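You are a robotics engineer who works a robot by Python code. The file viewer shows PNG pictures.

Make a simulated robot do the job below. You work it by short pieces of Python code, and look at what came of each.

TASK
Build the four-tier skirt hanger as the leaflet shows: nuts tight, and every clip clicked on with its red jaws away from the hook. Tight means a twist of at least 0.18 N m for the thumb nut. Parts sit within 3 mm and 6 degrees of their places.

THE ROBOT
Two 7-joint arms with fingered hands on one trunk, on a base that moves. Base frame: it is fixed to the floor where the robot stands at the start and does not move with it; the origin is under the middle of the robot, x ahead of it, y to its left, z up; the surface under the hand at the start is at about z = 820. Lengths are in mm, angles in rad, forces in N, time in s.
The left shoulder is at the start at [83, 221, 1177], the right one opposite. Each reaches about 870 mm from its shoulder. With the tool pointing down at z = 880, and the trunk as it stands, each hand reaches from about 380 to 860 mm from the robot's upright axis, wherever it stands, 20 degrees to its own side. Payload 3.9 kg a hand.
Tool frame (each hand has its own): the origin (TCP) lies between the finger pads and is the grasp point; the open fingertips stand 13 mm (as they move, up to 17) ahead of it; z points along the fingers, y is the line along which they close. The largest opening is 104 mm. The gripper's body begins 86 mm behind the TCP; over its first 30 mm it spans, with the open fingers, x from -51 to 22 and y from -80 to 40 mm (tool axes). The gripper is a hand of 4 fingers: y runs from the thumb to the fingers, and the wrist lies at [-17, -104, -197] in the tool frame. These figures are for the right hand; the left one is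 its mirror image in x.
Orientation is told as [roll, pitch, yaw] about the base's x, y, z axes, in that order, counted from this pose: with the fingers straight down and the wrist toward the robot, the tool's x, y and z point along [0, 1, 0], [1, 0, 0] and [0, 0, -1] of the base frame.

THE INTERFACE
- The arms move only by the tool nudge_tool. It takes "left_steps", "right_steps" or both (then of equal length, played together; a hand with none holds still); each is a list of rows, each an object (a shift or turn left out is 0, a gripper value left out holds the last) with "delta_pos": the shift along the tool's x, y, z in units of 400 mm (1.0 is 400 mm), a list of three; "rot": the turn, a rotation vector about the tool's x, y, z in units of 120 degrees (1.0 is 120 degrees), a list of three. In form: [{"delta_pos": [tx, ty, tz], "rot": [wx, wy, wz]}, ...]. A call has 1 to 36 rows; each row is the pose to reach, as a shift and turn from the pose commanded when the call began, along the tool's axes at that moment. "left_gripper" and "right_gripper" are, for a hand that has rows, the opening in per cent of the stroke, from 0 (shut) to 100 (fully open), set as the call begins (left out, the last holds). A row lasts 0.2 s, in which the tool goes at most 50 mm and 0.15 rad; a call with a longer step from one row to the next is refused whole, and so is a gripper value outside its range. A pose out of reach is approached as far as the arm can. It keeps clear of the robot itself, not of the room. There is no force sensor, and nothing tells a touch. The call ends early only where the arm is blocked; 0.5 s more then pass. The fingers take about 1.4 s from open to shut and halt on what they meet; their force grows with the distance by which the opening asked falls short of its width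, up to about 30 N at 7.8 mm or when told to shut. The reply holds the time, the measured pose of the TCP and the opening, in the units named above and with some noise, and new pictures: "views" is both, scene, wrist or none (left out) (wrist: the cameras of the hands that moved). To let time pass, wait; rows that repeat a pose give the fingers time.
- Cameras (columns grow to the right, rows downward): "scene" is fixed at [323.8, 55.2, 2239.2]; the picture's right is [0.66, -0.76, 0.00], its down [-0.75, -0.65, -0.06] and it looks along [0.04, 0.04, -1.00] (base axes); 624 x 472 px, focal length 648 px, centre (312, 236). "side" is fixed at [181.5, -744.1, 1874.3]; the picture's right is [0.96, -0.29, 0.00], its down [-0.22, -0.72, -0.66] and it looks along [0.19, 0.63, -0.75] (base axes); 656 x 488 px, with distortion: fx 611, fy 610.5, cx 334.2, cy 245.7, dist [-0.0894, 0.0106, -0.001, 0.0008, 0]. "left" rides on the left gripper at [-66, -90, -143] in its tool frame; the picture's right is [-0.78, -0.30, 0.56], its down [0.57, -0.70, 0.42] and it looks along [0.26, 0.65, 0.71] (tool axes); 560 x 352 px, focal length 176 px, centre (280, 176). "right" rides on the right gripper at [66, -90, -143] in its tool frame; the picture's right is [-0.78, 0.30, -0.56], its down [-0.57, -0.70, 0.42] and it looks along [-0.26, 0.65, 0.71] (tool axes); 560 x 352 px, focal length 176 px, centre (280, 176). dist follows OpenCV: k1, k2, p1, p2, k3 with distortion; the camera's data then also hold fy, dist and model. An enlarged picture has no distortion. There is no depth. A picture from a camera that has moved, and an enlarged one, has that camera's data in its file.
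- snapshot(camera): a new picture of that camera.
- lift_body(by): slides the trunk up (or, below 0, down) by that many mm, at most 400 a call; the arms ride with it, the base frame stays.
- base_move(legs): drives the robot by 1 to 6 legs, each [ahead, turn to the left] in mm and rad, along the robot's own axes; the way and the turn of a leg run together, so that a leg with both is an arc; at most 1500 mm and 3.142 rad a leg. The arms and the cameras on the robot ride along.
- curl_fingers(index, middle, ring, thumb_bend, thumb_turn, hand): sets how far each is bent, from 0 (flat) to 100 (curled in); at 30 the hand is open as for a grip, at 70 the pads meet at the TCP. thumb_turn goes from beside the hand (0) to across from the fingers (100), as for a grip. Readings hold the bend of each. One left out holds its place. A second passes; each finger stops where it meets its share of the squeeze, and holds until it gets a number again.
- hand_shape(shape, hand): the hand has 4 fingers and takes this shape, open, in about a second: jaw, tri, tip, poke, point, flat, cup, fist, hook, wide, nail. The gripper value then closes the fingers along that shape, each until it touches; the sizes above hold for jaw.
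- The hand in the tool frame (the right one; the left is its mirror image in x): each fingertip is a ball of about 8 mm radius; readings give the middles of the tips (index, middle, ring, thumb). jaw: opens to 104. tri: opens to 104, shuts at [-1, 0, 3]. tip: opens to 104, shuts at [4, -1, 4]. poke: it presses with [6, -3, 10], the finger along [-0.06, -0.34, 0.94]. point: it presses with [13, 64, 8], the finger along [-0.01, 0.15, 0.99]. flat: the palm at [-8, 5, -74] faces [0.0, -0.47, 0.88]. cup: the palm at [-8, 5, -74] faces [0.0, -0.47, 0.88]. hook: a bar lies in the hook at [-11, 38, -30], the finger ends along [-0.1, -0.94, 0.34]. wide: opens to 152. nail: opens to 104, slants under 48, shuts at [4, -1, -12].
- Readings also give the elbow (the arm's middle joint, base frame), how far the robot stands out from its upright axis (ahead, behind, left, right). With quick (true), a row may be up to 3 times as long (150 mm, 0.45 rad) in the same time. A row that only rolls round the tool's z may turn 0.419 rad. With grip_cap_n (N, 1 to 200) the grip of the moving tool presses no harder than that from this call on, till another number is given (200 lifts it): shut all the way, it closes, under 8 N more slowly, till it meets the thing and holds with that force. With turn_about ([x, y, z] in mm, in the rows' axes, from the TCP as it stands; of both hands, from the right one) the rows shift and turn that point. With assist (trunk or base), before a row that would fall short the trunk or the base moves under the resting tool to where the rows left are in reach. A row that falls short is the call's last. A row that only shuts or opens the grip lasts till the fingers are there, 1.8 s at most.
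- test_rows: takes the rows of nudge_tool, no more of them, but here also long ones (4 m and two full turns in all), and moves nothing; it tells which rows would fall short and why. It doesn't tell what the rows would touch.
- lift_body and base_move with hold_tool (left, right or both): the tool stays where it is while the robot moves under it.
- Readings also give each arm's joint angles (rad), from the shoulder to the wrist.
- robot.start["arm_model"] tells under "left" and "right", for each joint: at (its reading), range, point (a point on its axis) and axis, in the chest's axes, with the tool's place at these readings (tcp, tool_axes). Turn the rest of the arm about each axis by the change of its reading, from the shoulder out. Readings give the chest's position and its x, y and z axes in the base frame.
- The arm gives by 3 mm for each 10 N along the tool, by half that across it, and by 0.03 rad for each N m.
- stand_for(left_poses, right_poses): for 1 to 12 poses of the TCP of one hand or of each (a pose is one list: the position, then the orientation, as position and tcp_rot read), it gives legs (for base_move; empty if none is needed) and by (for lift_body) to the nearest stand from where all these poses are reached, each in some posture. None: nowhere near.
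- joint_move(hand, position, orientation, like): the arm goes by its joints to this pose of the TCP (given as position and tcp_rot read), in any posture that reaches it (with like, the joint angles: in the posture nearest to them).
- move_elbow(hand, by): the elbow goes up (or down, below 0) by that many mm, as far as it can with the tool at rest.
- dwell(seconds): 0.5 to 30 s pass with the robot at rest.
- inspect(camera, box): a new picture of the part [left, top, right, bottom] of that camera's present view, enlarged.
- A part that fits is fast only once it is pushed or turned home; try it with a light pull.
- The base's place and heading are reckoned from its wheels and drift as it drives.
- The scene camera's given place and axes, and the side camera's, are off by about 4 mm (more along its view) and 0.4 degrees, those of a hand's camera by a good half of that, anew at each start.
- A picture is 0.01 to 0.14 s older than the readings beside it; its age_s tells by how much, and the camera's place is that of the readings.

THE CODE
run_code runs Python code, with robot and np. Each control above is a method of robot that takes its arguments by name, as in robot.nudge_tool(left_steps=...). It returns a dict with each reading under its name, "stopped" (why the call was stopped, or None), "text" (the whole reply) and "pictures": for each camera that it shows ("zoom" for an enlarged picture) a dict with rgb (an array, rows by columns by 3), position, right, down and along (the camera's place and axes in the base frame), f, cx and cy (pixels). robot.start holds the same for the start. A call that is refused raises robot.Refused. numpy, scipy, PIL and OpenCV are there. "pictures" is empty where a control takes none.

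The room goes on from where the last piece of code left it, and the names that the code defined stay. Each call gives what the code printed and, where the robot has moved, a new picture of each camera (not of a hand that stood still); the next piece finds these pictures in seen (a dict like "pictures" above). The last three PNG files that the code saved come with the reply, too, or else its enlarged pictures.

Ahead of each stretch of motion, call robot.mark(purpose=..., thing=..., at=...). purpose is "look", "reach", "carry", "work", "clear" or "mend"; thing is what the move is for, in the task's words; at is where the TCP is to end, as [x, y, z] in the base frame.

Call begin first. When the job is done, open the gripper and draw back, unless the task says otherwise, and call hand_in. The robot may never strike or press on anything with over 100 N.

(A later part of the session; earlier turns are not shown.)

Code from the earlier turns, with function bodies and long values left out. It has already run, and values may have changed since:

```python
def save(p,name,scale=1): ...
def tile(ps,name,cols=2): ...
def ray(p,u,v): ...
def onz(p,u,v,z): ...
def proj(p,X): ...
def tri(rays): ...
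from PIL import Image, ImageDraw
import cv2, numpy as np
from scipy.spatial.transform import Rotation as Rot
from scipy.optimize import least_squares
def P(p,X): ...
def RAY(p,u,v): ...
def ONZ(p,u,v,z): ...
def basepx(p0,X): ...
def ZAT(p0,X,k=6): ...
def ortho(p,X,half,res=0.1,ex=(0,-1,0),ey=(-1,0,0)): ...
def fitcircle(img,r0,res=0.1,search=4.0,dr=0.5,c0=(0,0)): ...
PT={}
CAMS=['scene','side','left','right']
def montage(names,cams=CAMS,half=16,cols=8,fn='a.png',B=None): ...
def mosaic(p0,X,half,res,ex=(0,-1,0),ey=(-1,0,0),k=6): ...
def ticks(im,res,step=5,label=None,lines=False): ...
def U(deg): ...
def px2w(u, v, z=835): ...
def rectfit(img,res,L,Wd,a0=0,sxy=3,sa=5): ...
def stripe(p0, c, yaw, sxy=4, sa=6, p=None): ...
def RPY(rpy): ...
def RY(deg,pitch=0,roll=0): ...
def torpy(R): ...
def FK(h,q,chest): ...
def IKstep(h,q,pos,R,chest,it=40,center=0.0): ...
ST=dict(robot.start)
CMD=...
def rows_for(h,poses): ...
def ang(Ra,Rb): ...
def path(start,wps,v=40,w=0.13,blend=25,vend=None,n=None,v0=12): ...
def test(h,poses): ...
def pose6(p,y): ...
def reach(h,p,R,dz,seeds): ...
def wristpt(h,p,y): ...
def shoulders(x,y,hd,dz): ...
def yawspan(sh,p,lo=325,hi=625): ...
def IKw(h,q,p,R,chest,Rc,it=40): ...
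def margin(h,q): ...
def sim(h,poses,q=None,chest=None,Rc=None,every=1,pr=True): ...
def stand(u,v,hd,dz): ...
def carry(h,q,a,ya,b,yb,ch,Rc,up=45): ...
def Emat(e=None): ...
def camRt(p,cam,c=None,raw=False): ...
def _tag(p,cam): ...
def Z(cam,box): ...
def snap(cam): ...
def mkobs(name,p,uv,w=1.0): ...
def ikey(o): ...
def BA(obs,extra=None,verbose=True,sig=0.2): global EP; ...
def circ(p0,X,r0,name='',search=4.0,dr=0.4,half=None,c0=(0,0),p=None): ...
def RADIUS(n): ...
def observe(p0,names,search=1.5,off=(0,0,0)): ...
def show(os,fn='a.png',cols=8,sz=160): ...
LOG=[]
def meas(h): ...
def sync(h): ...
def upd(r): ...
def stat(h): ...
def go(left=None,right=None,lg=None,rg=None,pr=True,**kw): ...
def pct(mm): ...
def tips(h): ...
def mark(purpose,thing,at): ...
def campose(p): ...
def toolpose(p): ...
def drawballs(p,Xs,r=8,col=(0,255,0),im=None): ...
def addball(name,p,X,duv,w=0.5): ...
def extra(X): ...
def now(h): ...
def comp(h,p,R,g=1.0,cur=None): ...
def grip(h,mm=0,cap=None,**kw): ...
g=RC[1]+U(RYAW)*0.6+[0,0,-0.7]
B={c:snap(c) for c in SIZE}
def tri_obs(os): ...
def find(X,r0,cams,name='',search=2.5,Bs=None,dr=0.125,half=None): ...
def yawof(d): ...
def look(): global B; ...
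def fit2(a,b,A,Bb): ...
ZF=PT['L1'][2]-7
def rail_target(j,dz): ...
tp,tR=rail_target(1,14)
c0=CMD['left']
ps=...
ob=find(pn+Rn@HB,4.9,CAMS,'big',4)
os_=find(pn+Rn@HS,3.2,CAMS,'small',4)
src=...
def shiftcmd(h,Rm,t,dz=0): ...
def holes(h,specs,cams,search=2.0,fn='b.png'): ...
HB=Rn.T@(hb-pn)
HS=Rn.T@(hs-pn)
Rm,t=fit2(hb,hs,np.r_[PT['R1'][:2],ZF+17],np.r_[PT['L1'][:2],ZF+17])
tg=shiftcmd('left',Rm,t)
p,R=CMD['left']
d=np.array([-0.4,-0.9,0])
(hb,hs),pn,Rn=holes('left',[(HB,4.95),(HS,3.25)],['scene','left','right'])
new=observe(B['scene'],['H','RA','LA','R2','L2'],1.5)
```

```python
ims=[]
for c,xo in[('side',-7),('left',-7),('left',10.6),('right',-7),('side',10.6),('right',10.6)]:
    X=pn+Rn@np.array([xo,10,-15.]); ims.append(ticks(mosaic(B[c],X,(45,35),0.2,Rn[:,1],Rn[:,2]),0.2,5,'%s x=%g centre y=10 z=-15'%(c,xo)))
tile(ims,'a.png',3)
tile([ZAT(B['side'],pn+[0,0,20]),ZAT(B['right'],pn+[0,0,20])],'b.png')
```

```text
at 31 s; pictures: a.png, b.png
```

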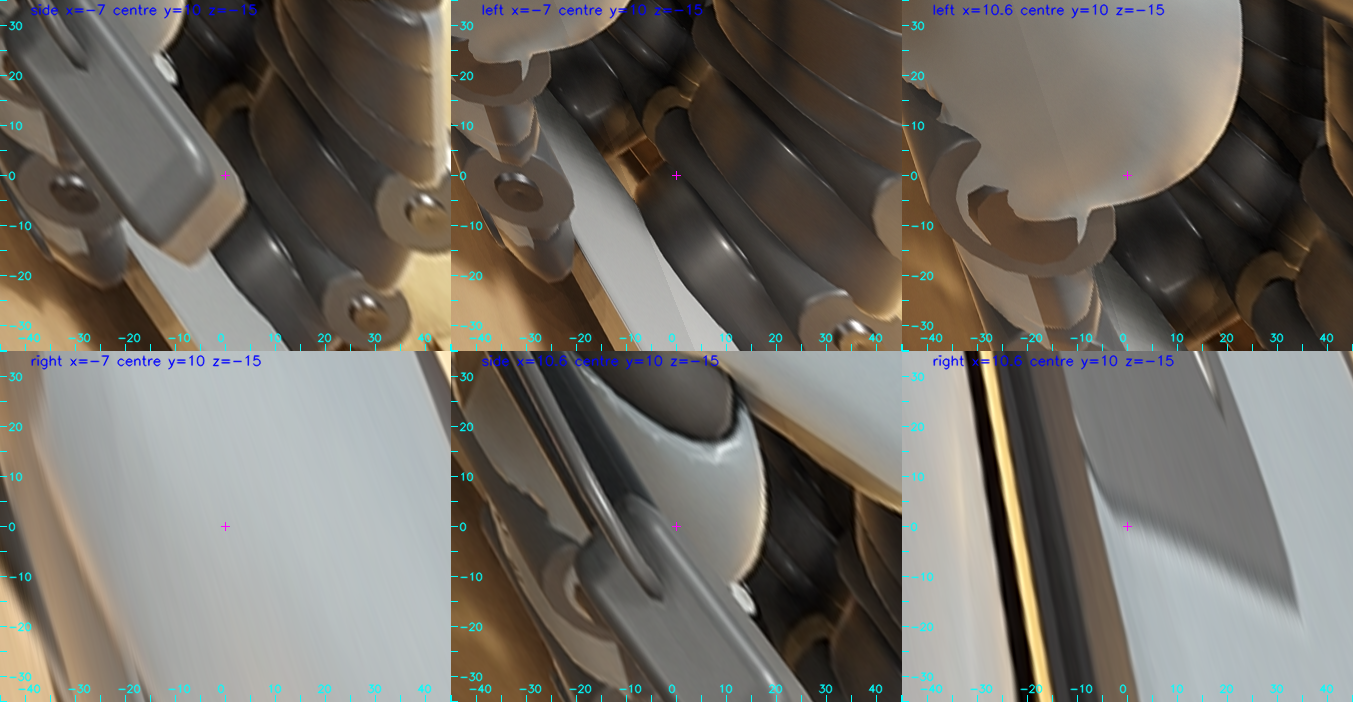

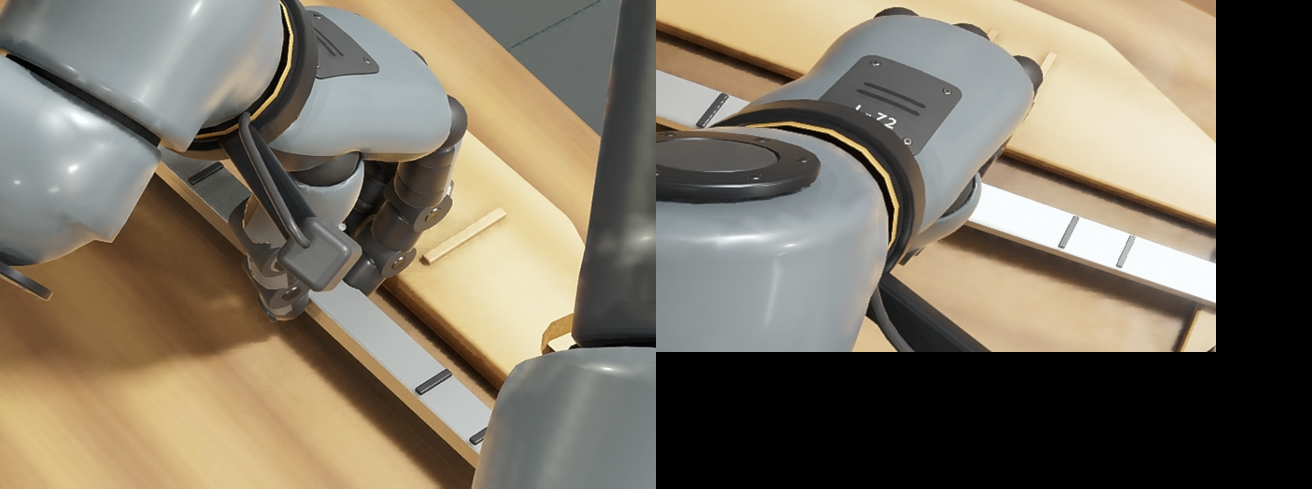

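```python
OFFPLACE=(pn-CMD['left'][0],Rot.from_matrix(Rn@CMD['left'][1].T).as_rotvec())
def to_rail(i):
    global g,gR
    look()
    ob=find(PT['rb%d'%i],4.9,['scene'],'big',2.5); os_=find(PT['rs%d'%i],3.2,['scene'],'small',2.5)
    a,b=ob[0]['Y'],os_[0]['Y']; print('rail',i,a-PT['rb%d'%i],b-PT['rs%d'%i]); show(ob+os_,'b.png',2,200)
    if abs(np.linalg.norm(a-b)-280.3)>0.7 or min(ob[0]['s'],os_[0]['s'])<6: print('hidden? using stored',ob[0]['s'],os_[0]['s']); a,b=PT['rb%d'%i],PT['rs%d'%i]
    y=yawof(b-a)-90; g=(a+b)/2-U(y)*0.6+[0,0,2.4]; gR=RY(y)
    c0=CMD['left']; hov=g+[1.8,0.3,22]
    ps=[c0]+path(c0,[(c0[0]+[0,0,50],c0[1]),(np.r_[(c0[0][:2]+g[:2])/2+[0,-5],892],RY(17)),(np.r_[hov[:2],888],RY(y+.3)),(hov,RY(y+.3))],blend=22,vend=8)
    print(test('left',ps)['text'].split('\n')[0])
    mark('clear','rail %d'%(i-1),c0[0]+[0,0,50]); 
    return ps
ps=to_rail(2)
mark('reach','rail 2',g)
go(left=ps,lg=pct(21.5)); print(ST['left_fingertips']); print(now('left')[0]-g)
look()
new=observe(B['scene'],['H','RA','LA'],1.5); print([(o['name'],o['Y']-PT[o['name']]) for o in new])
new=observe(B['left'],['rb2','rb3','rb4','N2','C7','C6','C5','C3'],2.0); print([(o['name'],o['Y']-PT[o['name']]) for o in new]); show(new,'a.png')
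```

```text
rail 2 [-0.1   0.14  0.  ] [0.3  0.14 0.  ]
every row is in reach
t=36.2 left [306.2 333.6 866.9] rpy [ 0.    0.   15.53] | meas-cmd [-0.45 -2.39  0.49] mrad [0.   0.   0.33] | open 24.1
[[-8.1, 19.0, 2.6], [11.6, 18.7, 4.3], [30.1, -7.4, -54.3], [0.5, -20.0, 3.3]]
[ 1.08 -1.75 22.92]
[('H', array([-0.02, -0.02,  0.  ])), ('RA', array([ 0.02, -0.02,  0.  ])), ('LA', array([-0.14,  0.14,  0.  ]))]
[('rb2', array([ 0.56, -0.56,  0.  ])), ('rb3', array([ 0.6, -0.6,  0. ])), ('rb4', array([ 0.68, -0.56,  0.  ])), ('N2', array([ 0.52, -0.48,  0.  ])), ('C7', array([0.6, 0.6, 0. ])), ('C6', array([ 0.62, -0.54,  0.  ])), ('C5', array([ 0.67, -0.47,  0.  ])), ('C3', array([ 0.66, -0.46,  0.  ]))]
at 36 s; pictures: scene, left, side, b.png, a.png
```

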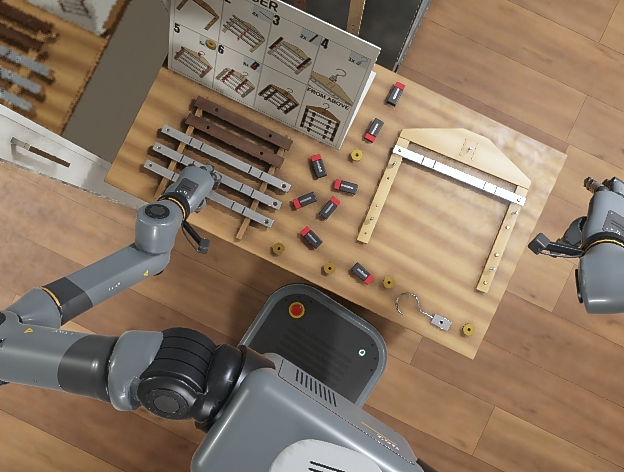

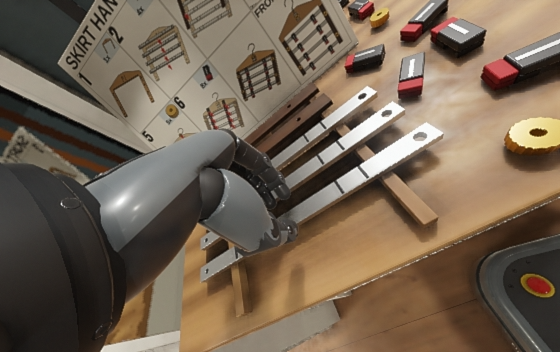

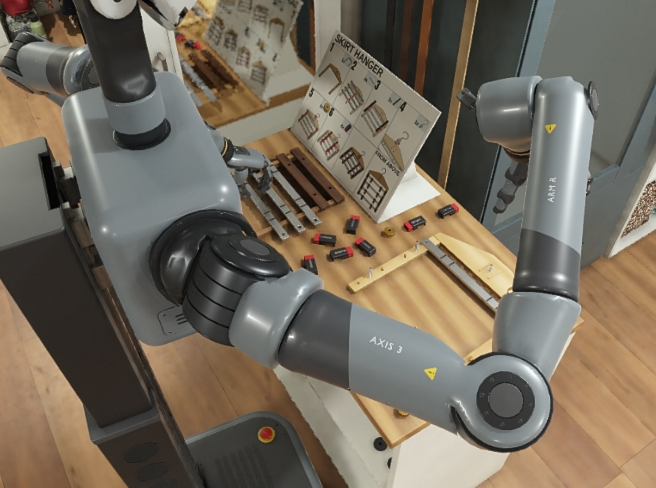

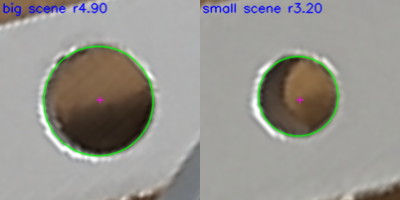

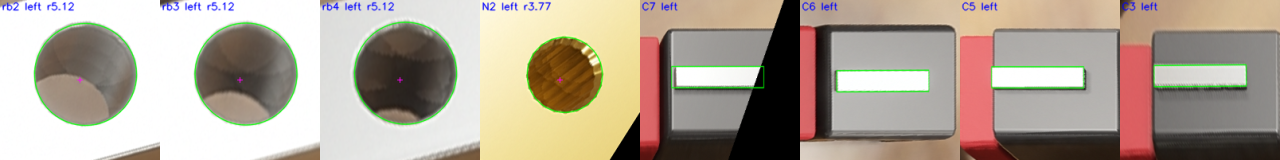

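```python
def pick_rail(i,vis=(0,0,0)):
    global HB,HS,pn,Rn
    gg=g-U(yawof(gR[:,1]))*0.7+np.array(vis)*0.6
    tgt=comp('left',gg,gR,0.9); mark('reach','rail %d'%i,gg)
    go(left=[(tgt[0]+[0,0,12],tgt[1]),(tgt[0]+[0,0,4],tgt[1]),tgt]); print(ST['left_fingertips'],now('left')[0]-gg)
    go(left=[(tgt[0]-[0,0,1.0],tgt[1])],lg=0,grip_cap_n=20); print(ST['left_fingertips'],now('left')[0]-gg)
    look(); pn,Rn=now('left')
    ob=find(PT['rb%d'%i],4.95,['scene','left'],'big',4.5); os_=find(PT['rs%d'%i],3.2,['scene','left'],'small',4.5)
    for o in ob+os_: print(o['name'],o['cam'],o['Y'],round(o['s'],1))
    show(ob+os_,'b.png',4,200); HB=Rn.T@(ob[0]['Y']-pn); HS=Rn.T@(os_[0]['Y']-pn); print(HB,HS)
    tile([Z('left',[215,165,355,255])],'a.png',1)
pick_rail(2,(0.6,-0.55,0))
```

```text
t=37.1 left [303.8 336.7 845.4] rpy [ 0.   -0.06 15.13] | meas-cmd [-1.38 -0.32  1.82] mrad [ 0.99 -1.08  0.02] | open 23.9
[[-8.1, 19.0, 2.6], [11.0, 18.3, 2.2], [30.1, -7.4, -54.3], [0.5, -20.0, 3.3]] [-0.92  1.62  0.32]
t=37.7 left [303.9 336.5 841.6] rpy [ 0.    0.   15.13] | meas-cmd [-1.28 -0.52 -0.98] mrad [ 0.72 -0.12  0.02] | open 17.1
[[-8.1, 15.2, 3.5], [10.9, 15.0, 3.9], [30.1, -7.4, -54.3], [-0.8, -17.2, 3.3]] [-0.96  1.34 -2.3 ]
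big scene [342.21 200.53 842.  ] 18.3
big left [342.33 200.49 842.  ] 19.2
small scene [264.09 469.68 842.01] 17.0
small left [263.93 469.32 842.01] 13.5
[-141.36    1.68   -0.06] [138.86  -3.24   0.27]
at 38 s; pictures: scene, left, side, b.png, a.png
```

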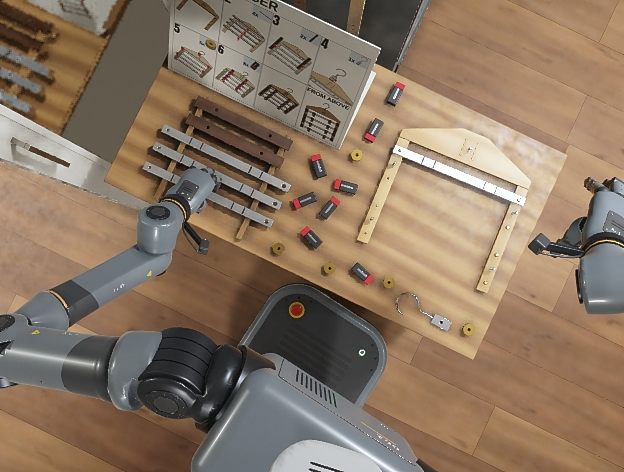

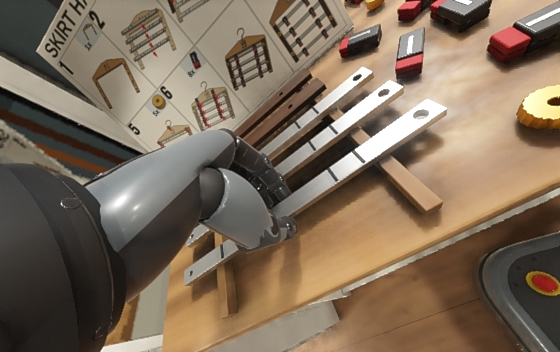

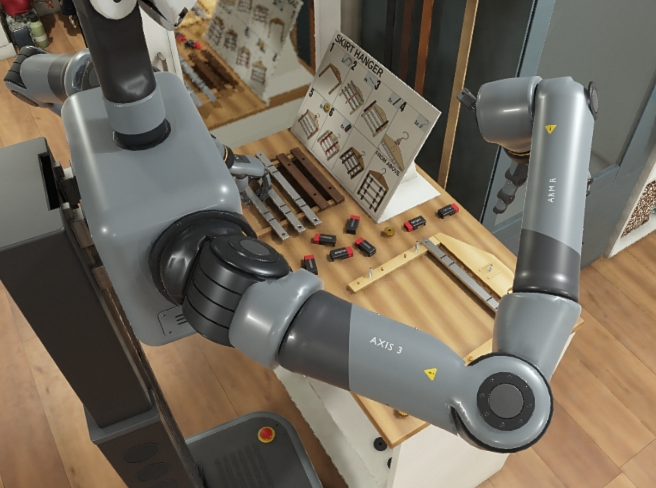

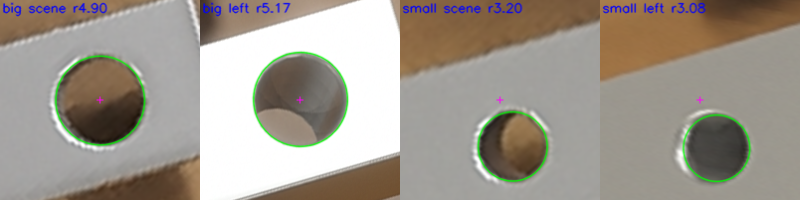

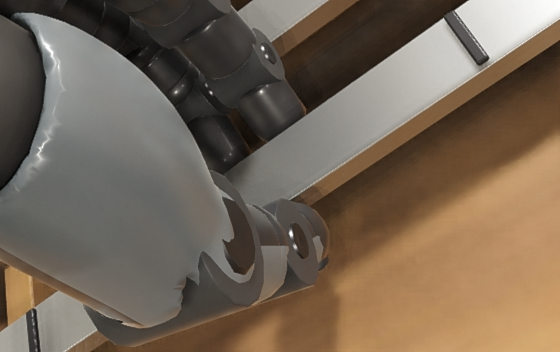

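```python
def carry_rail(i,j):
    global HB,HS,pn,Rn,hb,hs
    look(); pn,Rn=toolpose(B['left'])
    ob=find(pn+Rn@HB,4.95,['scene'],'big',3); os_=find(pn+Rn@HS,3.2,['scene'],'small',3)
    a,b=ob[0]['Y'],os_[0]['Y']; print('shift since grip',a-pn-Rn@HB,b-pn-Rn@HS)
    if abs(np.linalg.norm(a-b)-280.3)<0.7: HB=Rn.T@(a-pn); HS=Rn.T@(b-pn)
    tp,tR=rail_target(j,12.0); tp=tp-OFFPLACE[0]; tR=Rot.from_rotvec(-OFFPLACE[1]).as_matrix()@tR
    c0=CMD['left']
    ps=path(c0,[(c0[0]+[0,0,50],c0[1]),(np.r_[(c0[0][:2]+tp[:2])/2+[5,-10],895],RY(17)),(np.r_[tp[:2],893],tR),(tp,tR)],blend=22,vend=8)
    print(test('left',ps)['text'].split('\n')[0])
    mark('carry','rail %d'%i,tp-[0,0,12]); go(left=ps); print(ST['left_fingertips'])
    (hb,hs),pn,Rn=holes('left',[(HB,4.95),(HS,3.25)],['scene','left','right'],4)
    HB=Rn.T@(hb-pn); HS=Rn.T@(hs-pn); print('err big',hb-PT['R%d'%j],'small',hs-PT['L%d'%j])
carry_rail(2,2)
```

```text
shift since grip [ 0.2  -0.08 -0.  ] [ 0.48 -0.2  -0.  ]
every row is in reach
t=41.8 left [631.6 -68.3 853. ] rpy [ 0.    0.06 17.99] | meas-cmd [-3.09 -1.16 -1.08] mrad [-3.19  5.53  1.85] | open 0.2
[[-6.8, 7.4, 3.6], [10.8, 2.8, 3.3], [30.1, -6.7, -61.3], [-0.1, -1.1, 2.1]]
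 hole [ 672.79 -198.86  854.89] tri [ 673.24 -198.92  854.89] [0.44 1.13 1.1 ] pred [ 677.34 -202.    853.68]
 hole [584.74  63.96 849.85] tri [586.68  62.38 849.85] [2.48 3.01 2.39] pred [586.44  62.9  853.32]
err big [-4.59  3.73 15.17] small [-3.36  0.63 10.08]
at 42 s; pictures: scene, left, side, b.png
```

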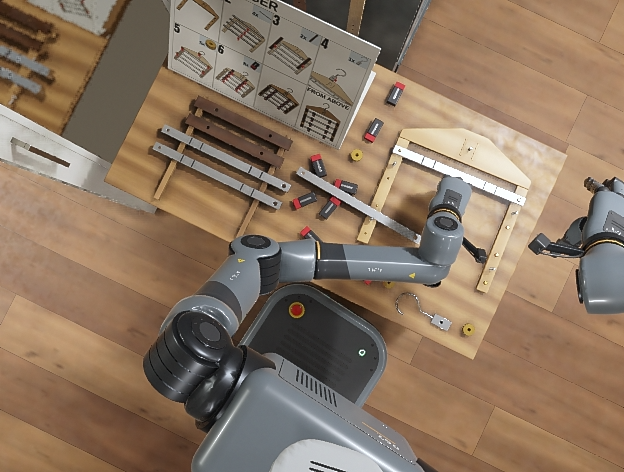

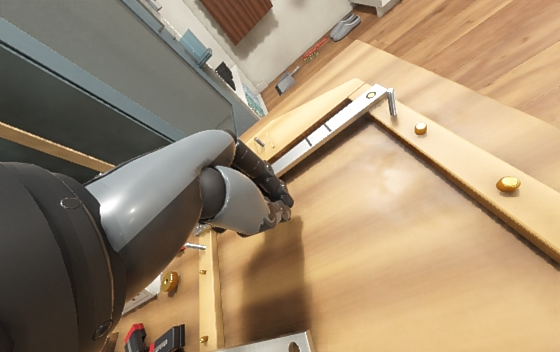

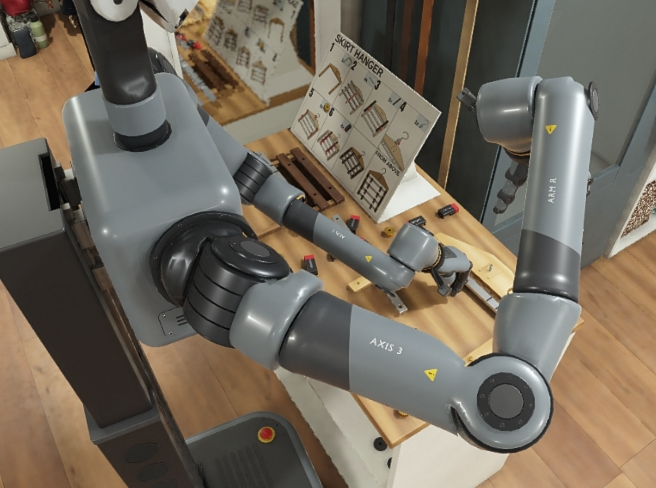

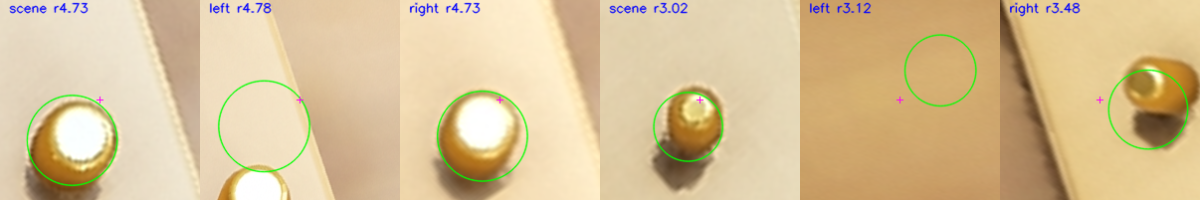

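```python
look()
im=mosaic(B['scene'],[530,50,835],(260,250),0.4,k=5); Image.fromarray(ticks(im,0.4,25,lines=False)).save('a.png')
tile([ZAT(B['side'],np.array([480,150,840.])),ZAT(B['side'],np.array([530,-40,840.])),ZAT(B['right'],np.array([500,100,840.]),4),ZAT(B['right'],np.array([520,-30,840.]),4),Z('left',[100,280,220,352]),Z('left',[200,280,320,352])],'b.png')
```

```text
Traceback (most recent call last):
  File "code40", line 4, in <module>
    tile([ZAT(B['side'],np.array([480,150,840.])),ZAT(B['side'],np.array([530,-40,840.])),ZAT(B['right'],np.array([500,100,840.]),4),ZAT(B['right'],np.array([520,-30,840.]),4),Z('left',[100,280,220,352]),Z('left',[200,280,320,352])],'b.png')
    ~~~~^^^^^^^^^^^^^^^^^^^^^^^^^^^^^^^^^^^^^^^^^^^^^^^^^^^^^^^^^^^^^^^^^^^^^^^^^^^^^^^^^^^^^^^^^^^^^^^^^^^^^^^^^^^^^^^^^^^^^^^^^^^^^^^^^^^^^^^^^^^^^^^^^^^^^^^^^^^^^^^^^^^^^^^^^^^^^^^^^^^^^^^^^^^^^^^^^^^^^^^^^^^^^^^^^^^^^^^^^^^^^^^^^^^^^^^^^
  File "code2", line 5, in tile
    ims=[np.asarray(p['rgb'] if isinstance(p,dict) else p).astype(np.uint8) for p in ps]
         ~~~~~~~~~~~~~~~~~~~~~~~~~~~~~~~~~~~~~~~~~~~~~~~~~~~~~~~~^^^^^^^^^^
TypeError: int() argument must be a string, a bytes-like object or a real number, not 'NoneType'
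at 42 s; pictures: a.png
```

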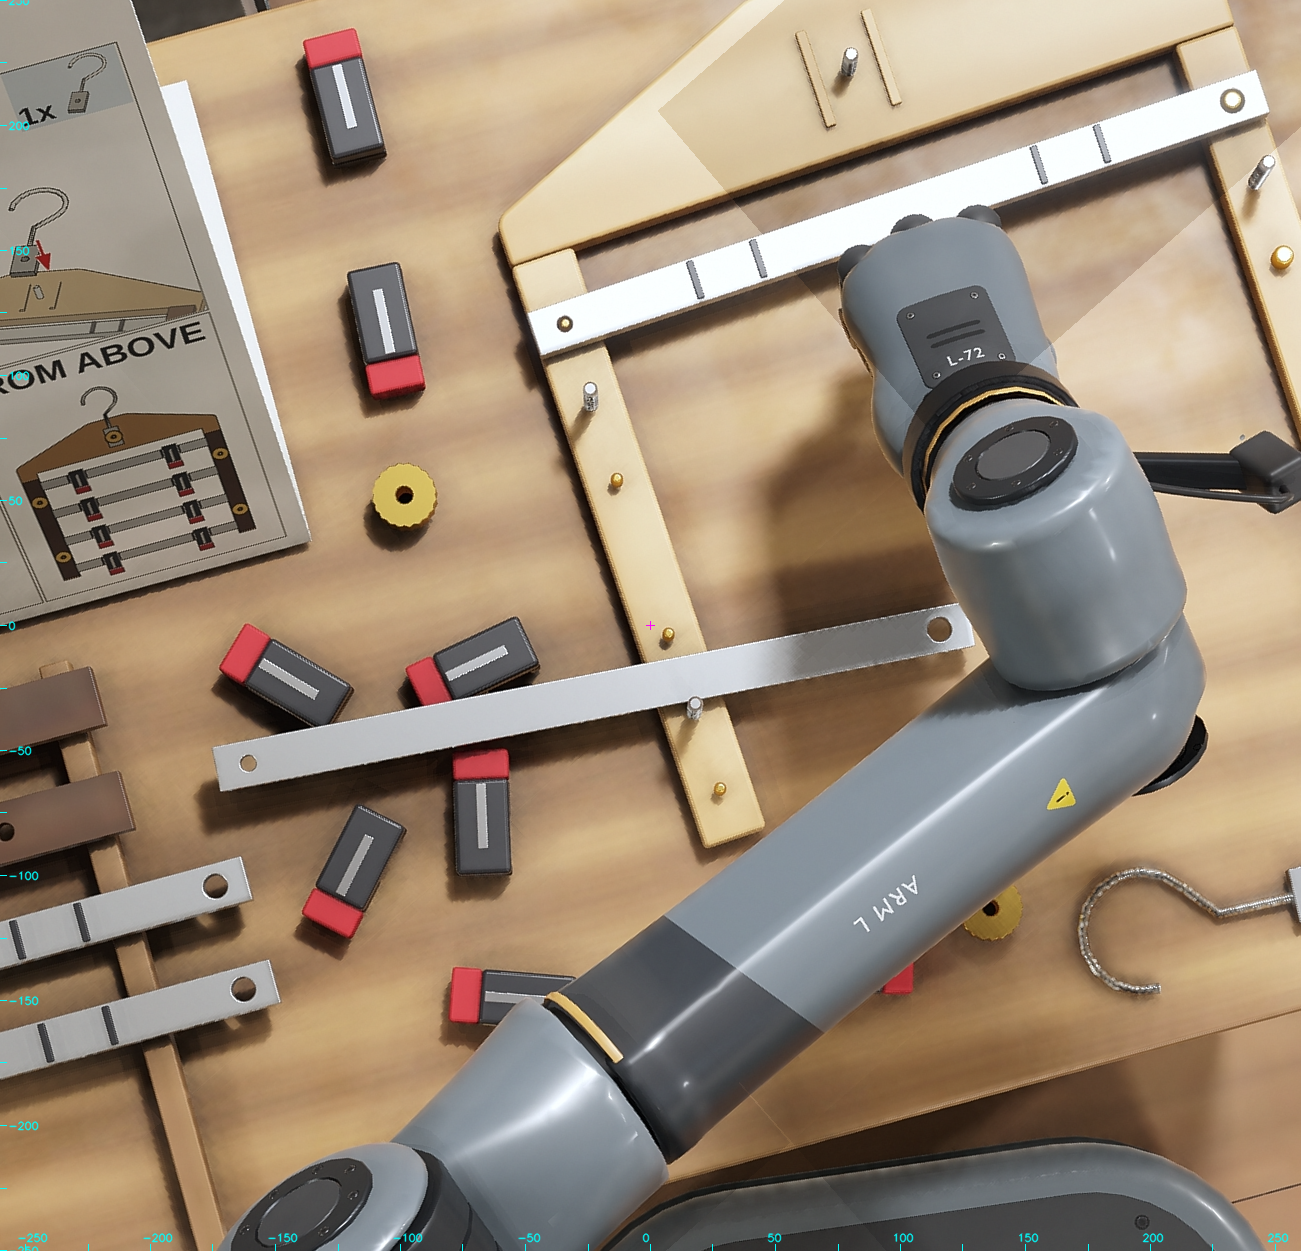

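```python
new=observe(B['scene'],['H','RA','LA','LB','L4','L2','R2'],1.5); print([(o['name'],o['Y']-PT[o['name']]) for o in new])
def to_rail(i):
    global g,gR
    look()
    ob=find(PT['rb%d'%i],4.9,['scene'],'big',2.5); os_=find(PT['rs%d'%i],3.2,['scene'],'small',2.5)
    a,b=ob[0]['Y'],os_[0]['Y']; print('rail',i,a-PT['rb%d'%i],b-PT['rs%d'%i],round(ob[0]['s'],1),round(os_[0]['s'],1))
    if abs(np.linalg.norm(a-b)-280.3)>0.7 or min(ob[0]['s'],os_[0]['s'])<12: print('hidden? using stored'); a,b=PT['rb%d'%i],PT['rs%d'%i]
    y=yawof(b-a)-90; g=(a+b)/2-U(y)*0.6+[0,0,2.4]; gR=RY(y)
    c0=CMD['left']; hov=g+[0.3,1.2,22]
    ps=path(c0,[(np.r_[c0[0][:2],890],c0[1]),(np.r_[(c0[0][:2]+g[:2])/2+[0,-5],892],RY(17)),(np.r_[hov[:2],888],RY(y)),(hov,RY(y))],blend=22,vend=8)
    print(test('left',ps)['text'].split('\n')[0])
    return ps
ps=to_rail(3)
mark('reach','rail 3',g)
go(left=ps,lg=pct(21)); print(ST['left_fingertips']); print(now('left')[0]-g)
look()
new=observe(B['left'],['rb3','rb4','N2'],2.0); print([(o['name'],o['Y']-PT[o['name']]) for o in new])
im=mosaic(B['scene'],[500,70,842],(170,90),0.25,k=6); Image.fromarray(ticks(im,0.25,25,lines=False)).save('a.png')
```

```text
[('H', array([-0.02, -0.02,  0.  ])), ('RA', array([ 0.02, -0.02,  0.  ])), ('LA', array([-0.14,  0.14,  0.  ])), ('LB', array([0.02, 0.1 , 0.  ])), ('L4', array([ 0.18, -0.22,  0.  ])), ('L2', array([ 0.22, -0.1 ,  0.  ])), ('R2', array([-0.02,  0.06,  0.  ]))]
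rail 3 [0.42 0.14 0.  ] [0.7  0.14 0.  ] 16.8 16.4
every row is in reach
t=46.3 left [346.7 348.2 865.8] rpy [ 0.06 -0.17 15.13] | meas-cmd [-0.4  -0.04 -0.62] mrad [ 1.75 -2.63 -1.78] | open 19.2
[[-8.1, 18.1, 3.9], [10.8, 18.2, 4.2], [30.8, -7.3, -54.1], [-0.3, -19.0, 3.1]]
[ 0.08  1.29 21.43]
[('rb3', array([ 0.84, -0.08,  0.  ])), ('rb4', array([ 0.28, -0.24,  0.  ]))]
at 46 s; pictures: scene, left, side, a.png
```

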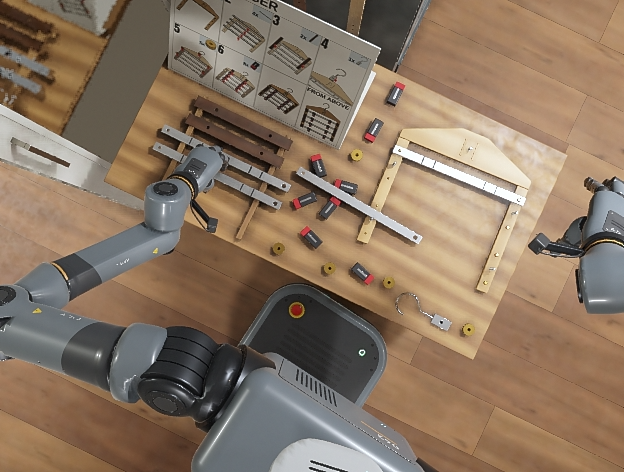

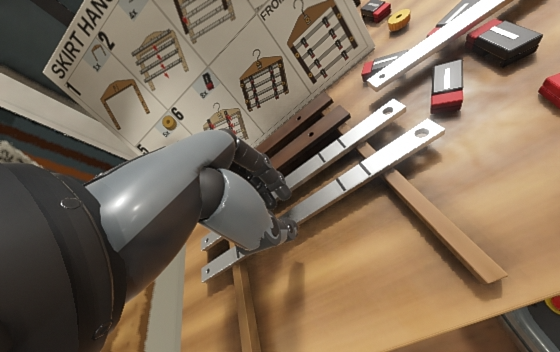

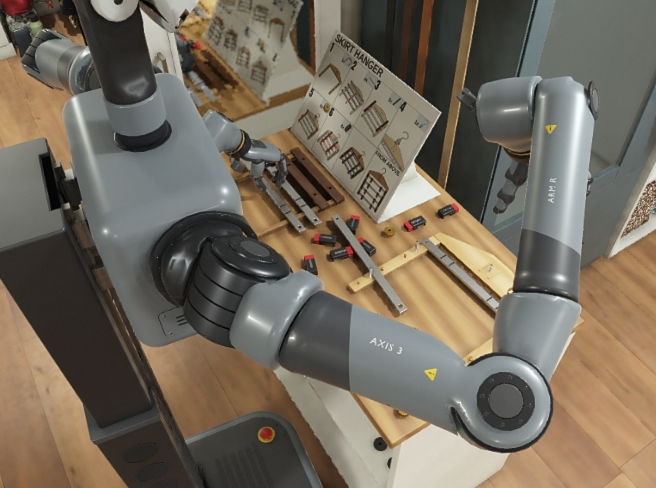

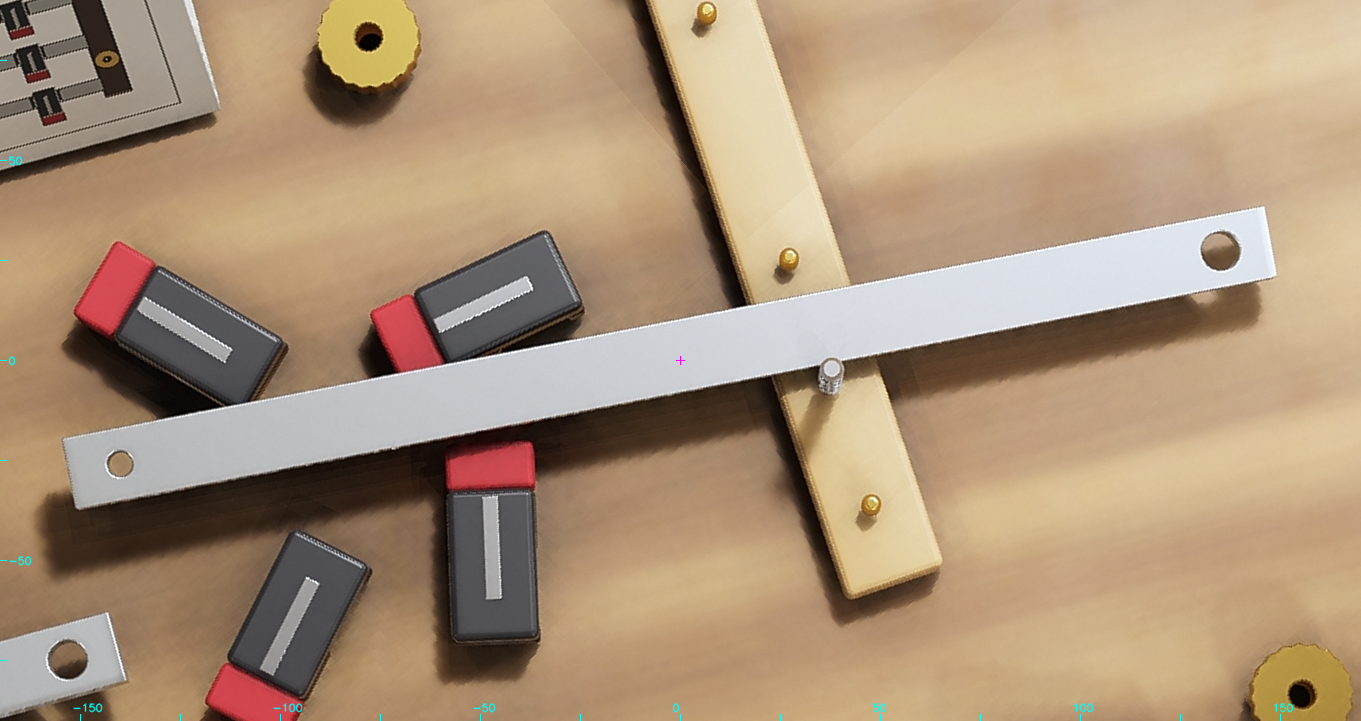

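```python
def railview(pn,Rn,fn='a.png'):
    T=pn+np.array(ST['left_fingertips'])@Rn.T
    z=Z('left',[240,170,333,228]); im=drawballs(z,T[:2],7.7)
    z2=ZAT(B['left'],pn+Rn@HB); im2=np.ascontiguousarray(z2['rgb']).copy()
    ax=(HB-HS)/np.linalg.norm(HB-HS); w=np.cross(ax,[0,0,1.]); w/=np.linalg.norm(w); dn=np.cross(w,ax); dn*=np.sign(dn[2])
    for zz,ii in((z,im),(z2,im2)):
        for s,d in((1,0),(-1,0),(1,8),(-1,8)):
            if d and (w*s)[1]>0: continue
            a,b=[pn+Rn@(HB+ax*t+w*9*s+dn*d) for t in(12.5,-170)]
            cv2.line(ii,*[tuple(int(x) for x in np.round((P(zz,X)-.5)*16)) for X in(a,b)],(255,0,0),1,cv2.LINE_AA,4)
    tile([cv2.resize(i,None,fx=1.4,fy=1.4,interpolation=cv2.INTER_CUBIC) for i in(im,im2)],fn)
def pick_rail(i,du=0.0,cap=8):
    global HB,HS,pn,Rn
    gg=g+U(yawof(gR[:,1]))*du
    tgt=comp('left',gg,gR,0.9); tgt=(np.r_[tgt[0][:2],g[2]-0.9],tgt[1]); mark('reach','rail %d'%i,gg)
    go(left=[(tgt[0]+[0,0,12],tgt[1]),(tgt[0]+[0,0,4],tgt[1]),tgt]); print(ST['left_fingertips'],now('left')[0]-gg)
    grip('left',0,cap); print(ST['left_fingertips'],now('left')[0]-gg)
    look(); pn,Rn=now('left')
    ob=find(PT['rb%d'%i],4.95,['scene','left'],'big',4.5); os_=find(PT['rs%d'%i],3.2,['scene','left'],'small',4.5)
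    for o in ob+os_: print(o['name'],o['cam'],o['Y'],round(o['s'],1))
    show(ob+os_,'b.png',4,200); HB=Rn.T@(ob[0]['Y']-pn); HS=Rn.T@(os_[0]['Y']-pn); print(HB,HS)
    railview(*toolpose(B['left']))
pick_rail(3,0.2)
```

```text
t=47.2 left [345.4 345.8 843.6] rpy [-0.17  0.23 15.01] | meas-cmd [-1.79 -1.22  0.08] mrad [-2.17  0.58 -6.27] | open 19.2
[[-8.1, 18.1, 3.9], [10.8, 18.2, 4.2], [30.8, -7.3, -54.1], [-0.3, -19.0, 3.1]] [-0.83 -1.4  -0.17]
t=48.3 left [346.6 344.9 842.5] rpy [-0.23  0.4  15.13] | meas-cmd [-0.59 -2.12 -1.02] mrad [-3.92  3.21 -4.26] | open 11.3
[[-7.7, 13.6, 4.8], [10.8, 14.8, 4.1], [30.5, -7.6, -57.9], [-0.2, -14.9, 3.5]] [-0.21 -0.38  0.82]
big scene [383.54 211.86 842.02] 18.0
big left [385.42 211.86 842.02] 18.0
small scene [307.02 481.46 842.01] 17.1
small left [308.3  484.5  842.01] 13.8
[-139.77    0.44    3.36] [140.45  -3.35   3.09]
at 48 s; pictures: scene, left, side, b.png, a.png
```

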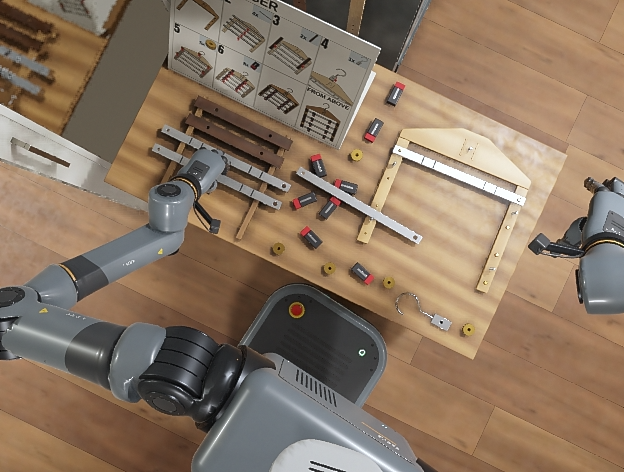

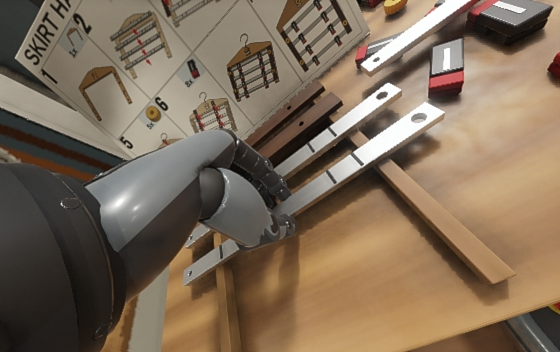

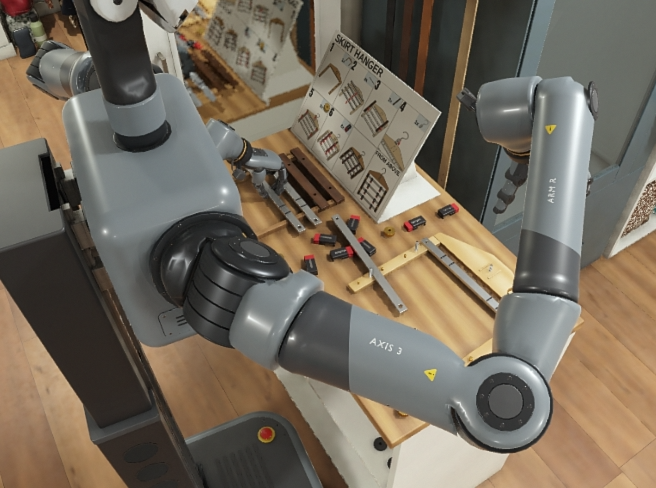

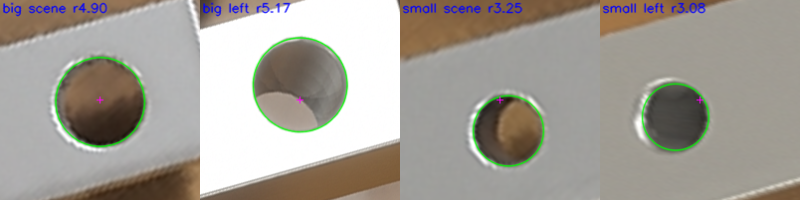

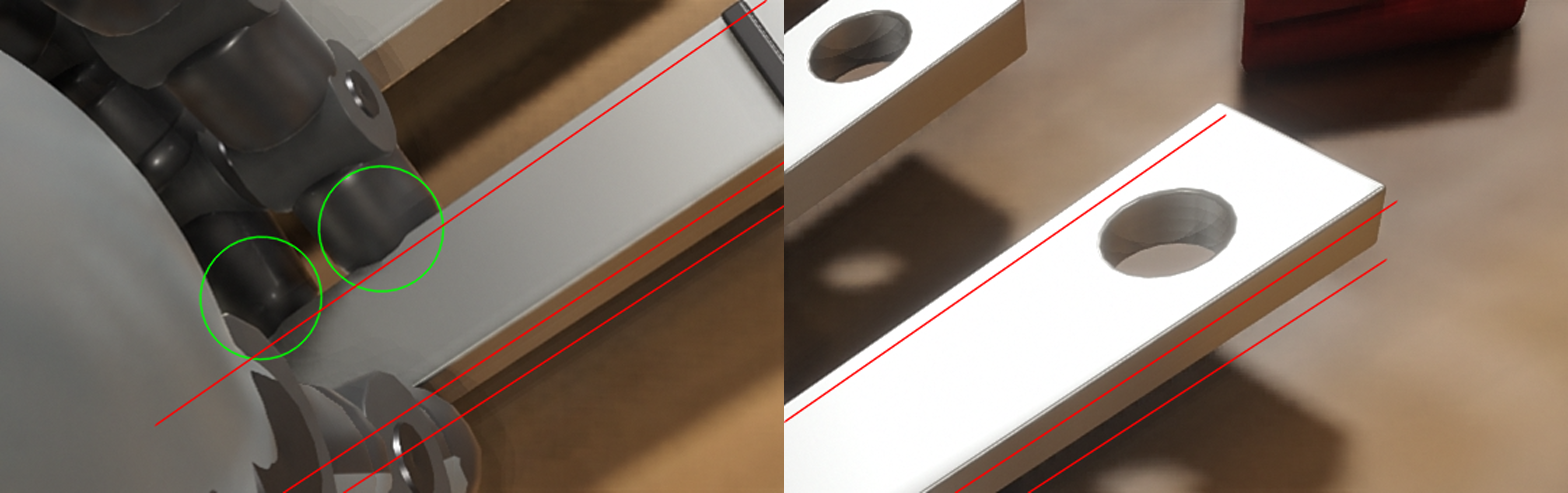

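```python
print(LOG[-1])
for k in range(2):
    look(); pn,Rn=toolpose(B['left']); print(pn,np.degrees(torpy(Rn)),pn-CMD['left'][0],B['left']['age_s'])
ob=find(PT['rb3'],4.95,['scene','side','left'],'big',4.5); os_=find(PT['rs3'],3.2,['scene','left'],'small',4.5)
for o in ob+os_: print(o['name'],o['cam'],o['Y'],round(o['s'],1))
print(tri_obs(ob),tri_obs(os_))
new=observe(B['left'],['rb4','s1b'],3.0); print([(o['name'],o['Y']-PT[o['name']]) for o in new])
HB=Rn.T@(ob[0]['Y']-pn); HS=Rn.T@(os_[0]['Y']-pn); print(HB,HS); railview(pn,Rn)
tile([ZAT(B['side'],pn)],'b.png',1)
```

```text
time: 48.3
left_position: [346.6, 344.9, 842.5]
left_tcp_rot: [-0.004, 0.007, 0.264]
left_opening: 11.3
left_shape: tri
left_bend: [64.0, 65.0, 98.0, 66.0, 100.0]
left_fingertips: [[-7.7, 13.6, 4.8], [10.8, 14.8, 4.1], [30.5, -7.6, -57.9], [-0.2, -14.9, 3.5]]
left_joint angles: [-0.703, 1.211, -0.33, 1.939, -0.138, -0.37, 1.339]
left_elbow: [-29.8, 347.7, 1256.5]
right_position: [654.2, -197.6, 1241.3]
right_tcp_rot: [0.0, 0.0, 0.14]
right_opening: 103.7
right_shape: jaw
right_bend: [30.0, 30.0, 30.0, 30.0, 98.0]
right_fingertips: [[11.8, 59.1, 3.0], [-11.4, 60.4, 3.7], [-35.1, 59.9, -0.3], [0.1, -60.1, 0.6]]
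right_joint angles: [1.004, 1.121, -0.531, 1.89, -2.066, 1.574, -2.346]
right_elbow: [415.7, -519.5, 1321.3]
left joints allow a turn about the tool's z of: [5.411, -4.014]
trunk travel left (down, up): [-792.0, 148.0]
robot x, y, heading: [80.1, -123.4, 0.139]
stands out: [636.0, 244.0, 555.0, 518.0]
chest position: [79.9, -124.4, 1340.2]
chest axes: [[0.9901, 0.1405, 0.0], [-0.1405, 0.9901, 0.0001], [0.0, -0.0001, 1.0]]
[346.79 346.72 845.24] [-0.06  0.25 15.07] [-0.41 -0.29  1.72] 0.071
[346.79 346.72 845.24] [-0.06  0.25 15.07] [-0.41 -0.29  1.72] 0.071
big scene [383.54 211.86 842.02] 18.0
big side [383.66 211.74 842.02] 13.6
big left [385.42 211.86 842.02] 18.2
small scene [307.02 481.46 842.01] 17.2
small left [308.3  484.5  842.01] 13.9
(array([383.92, 211.84, 842.66]), [0.4099855751276831, 0.5978803806519074, 0.9098842537270014]) (array([307.41, 480.62, 844.57]), [0.3681696873495708, 0.3681696873495702])
[('rb4', array([2.36, 0.08, 0.  ])), ('s1b', array([2.76, 1.04, 0.  ]))]
[-139.77    0.44    3.36] [140.45  -3.35   3.09]
at 48 s; pictures: a.png, b.png
```

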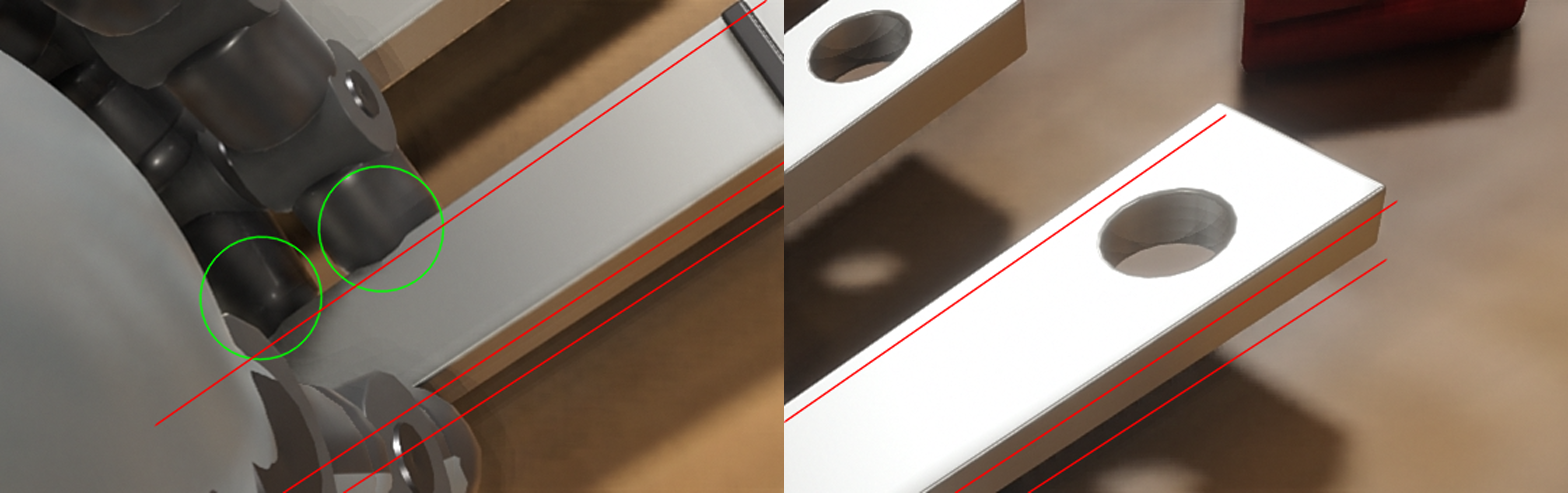

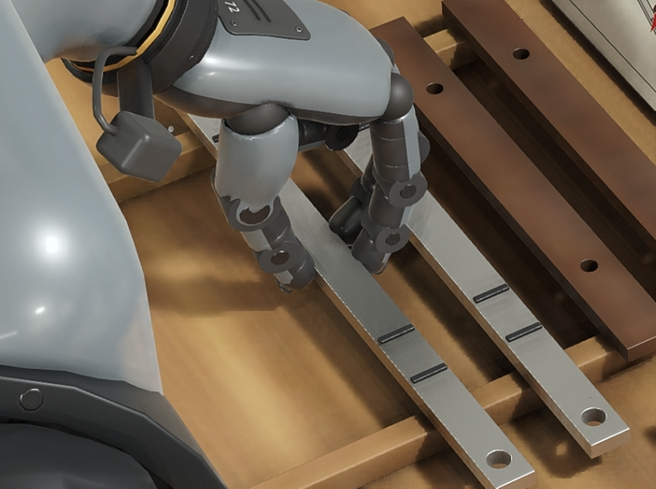

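```python
src='''
def register(p0,names,search=3.0,show_=None):
    """true TCP pose from still points seen by a hand camera (weak prior from the readings)"""
    h=p0['cam']; os=[o for o in observe(p0,names,search)]
    Rc_,t=camRt(p0,h); N=np.array([o['n'] for o in os]); X=np.array([PT[o['name']] for o in os])
    p1,R1=meas(h); p2,R2=toolpose(p0); dp=(p1-p2)/2; dr=Rot.from_matrix(R1@R2.T).as_rotvec()/2
    def f(x):
        Rm=Rot.from_rotvec(x[3:]).as_matrix(); q=(X-(p2+x[:3]+Rm@(t-p2)))@(Rm@Rc_)
        return np.r_[((q[:,:2]/q[:,2:]-N)*q[:,2:]**2/np.linalg.norm(q,axis=1)[:,None]).ravel()/.2,(x[:3]-dp)/.7,(x[3:]-dr)/.0012]
    s=least_squares(f,np.zeros(6),x_scale=[1,1,1,.002,.002,.002],loss='cauchy',f_scale=2.)
    if show_: show(os,show_)
    Rm=Rot.from_rotvec(s.x[3:]).as_matrix()
    print(' reg',s.x[:3],s.x[3:]*1000,'res',np.round(np.linalg.norm(f(s.x)[:-6].reshape(-1,2),axis=1)*.2,2))
    return p2+s.x[:3],Rm@R2
def intool(h,cam_p,X_tool):
    p,R=toolpose(cam_p); return p+R@X_tool
'''
open('lib14.py','w').write(src); exec(src)
pn,Rn=register(B['left'],['rb4','s1b','s2b']); print(pn,np.degrees(torpy(Rn)))
HB=Rn.T@(ob[0]['Y']-pn); HS=Rn.T@(os_[0]['Y']-pn); print(HB,HS)
railview(*toolpose(B['left']),fn='b.png')
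mark('carry','rail 3',(PT['L2']+PT['R2'])/2)
p,R=CMD['left']
go(left=[(p+[0,0,z],R) for z in(1,2,3,4.5,6,7)]); print(ST['left_fingertips'])
look(); railview(*toolpose(B['left']))
```

```text
reg [-0.67 -0.54 -1.69] [-1.61  0.88  0.45] res [0.06 0.04 0.04]
[346.12 346.18 843.55] [-0.14  0.33 15.1 ]
[-139.43    1.16    1.85] [140.8   -2.5    1.21]
t=49.8 left [344.5 347.9 849.9] rpy [-0.11  0.4  15.13] | meas-cmd [-2.69  0.88 -0.62] mrad [-1.99  3.73 -4.27] | open 10.6
[[-7.7, 13.6, 4.8], [10.8, 14.8, 4.1], [30.1, -5.0, -64.4], [0.4, -16.9, 2.7]]
at 50 s; pictures: scene, left, side, b.png, a.png
```

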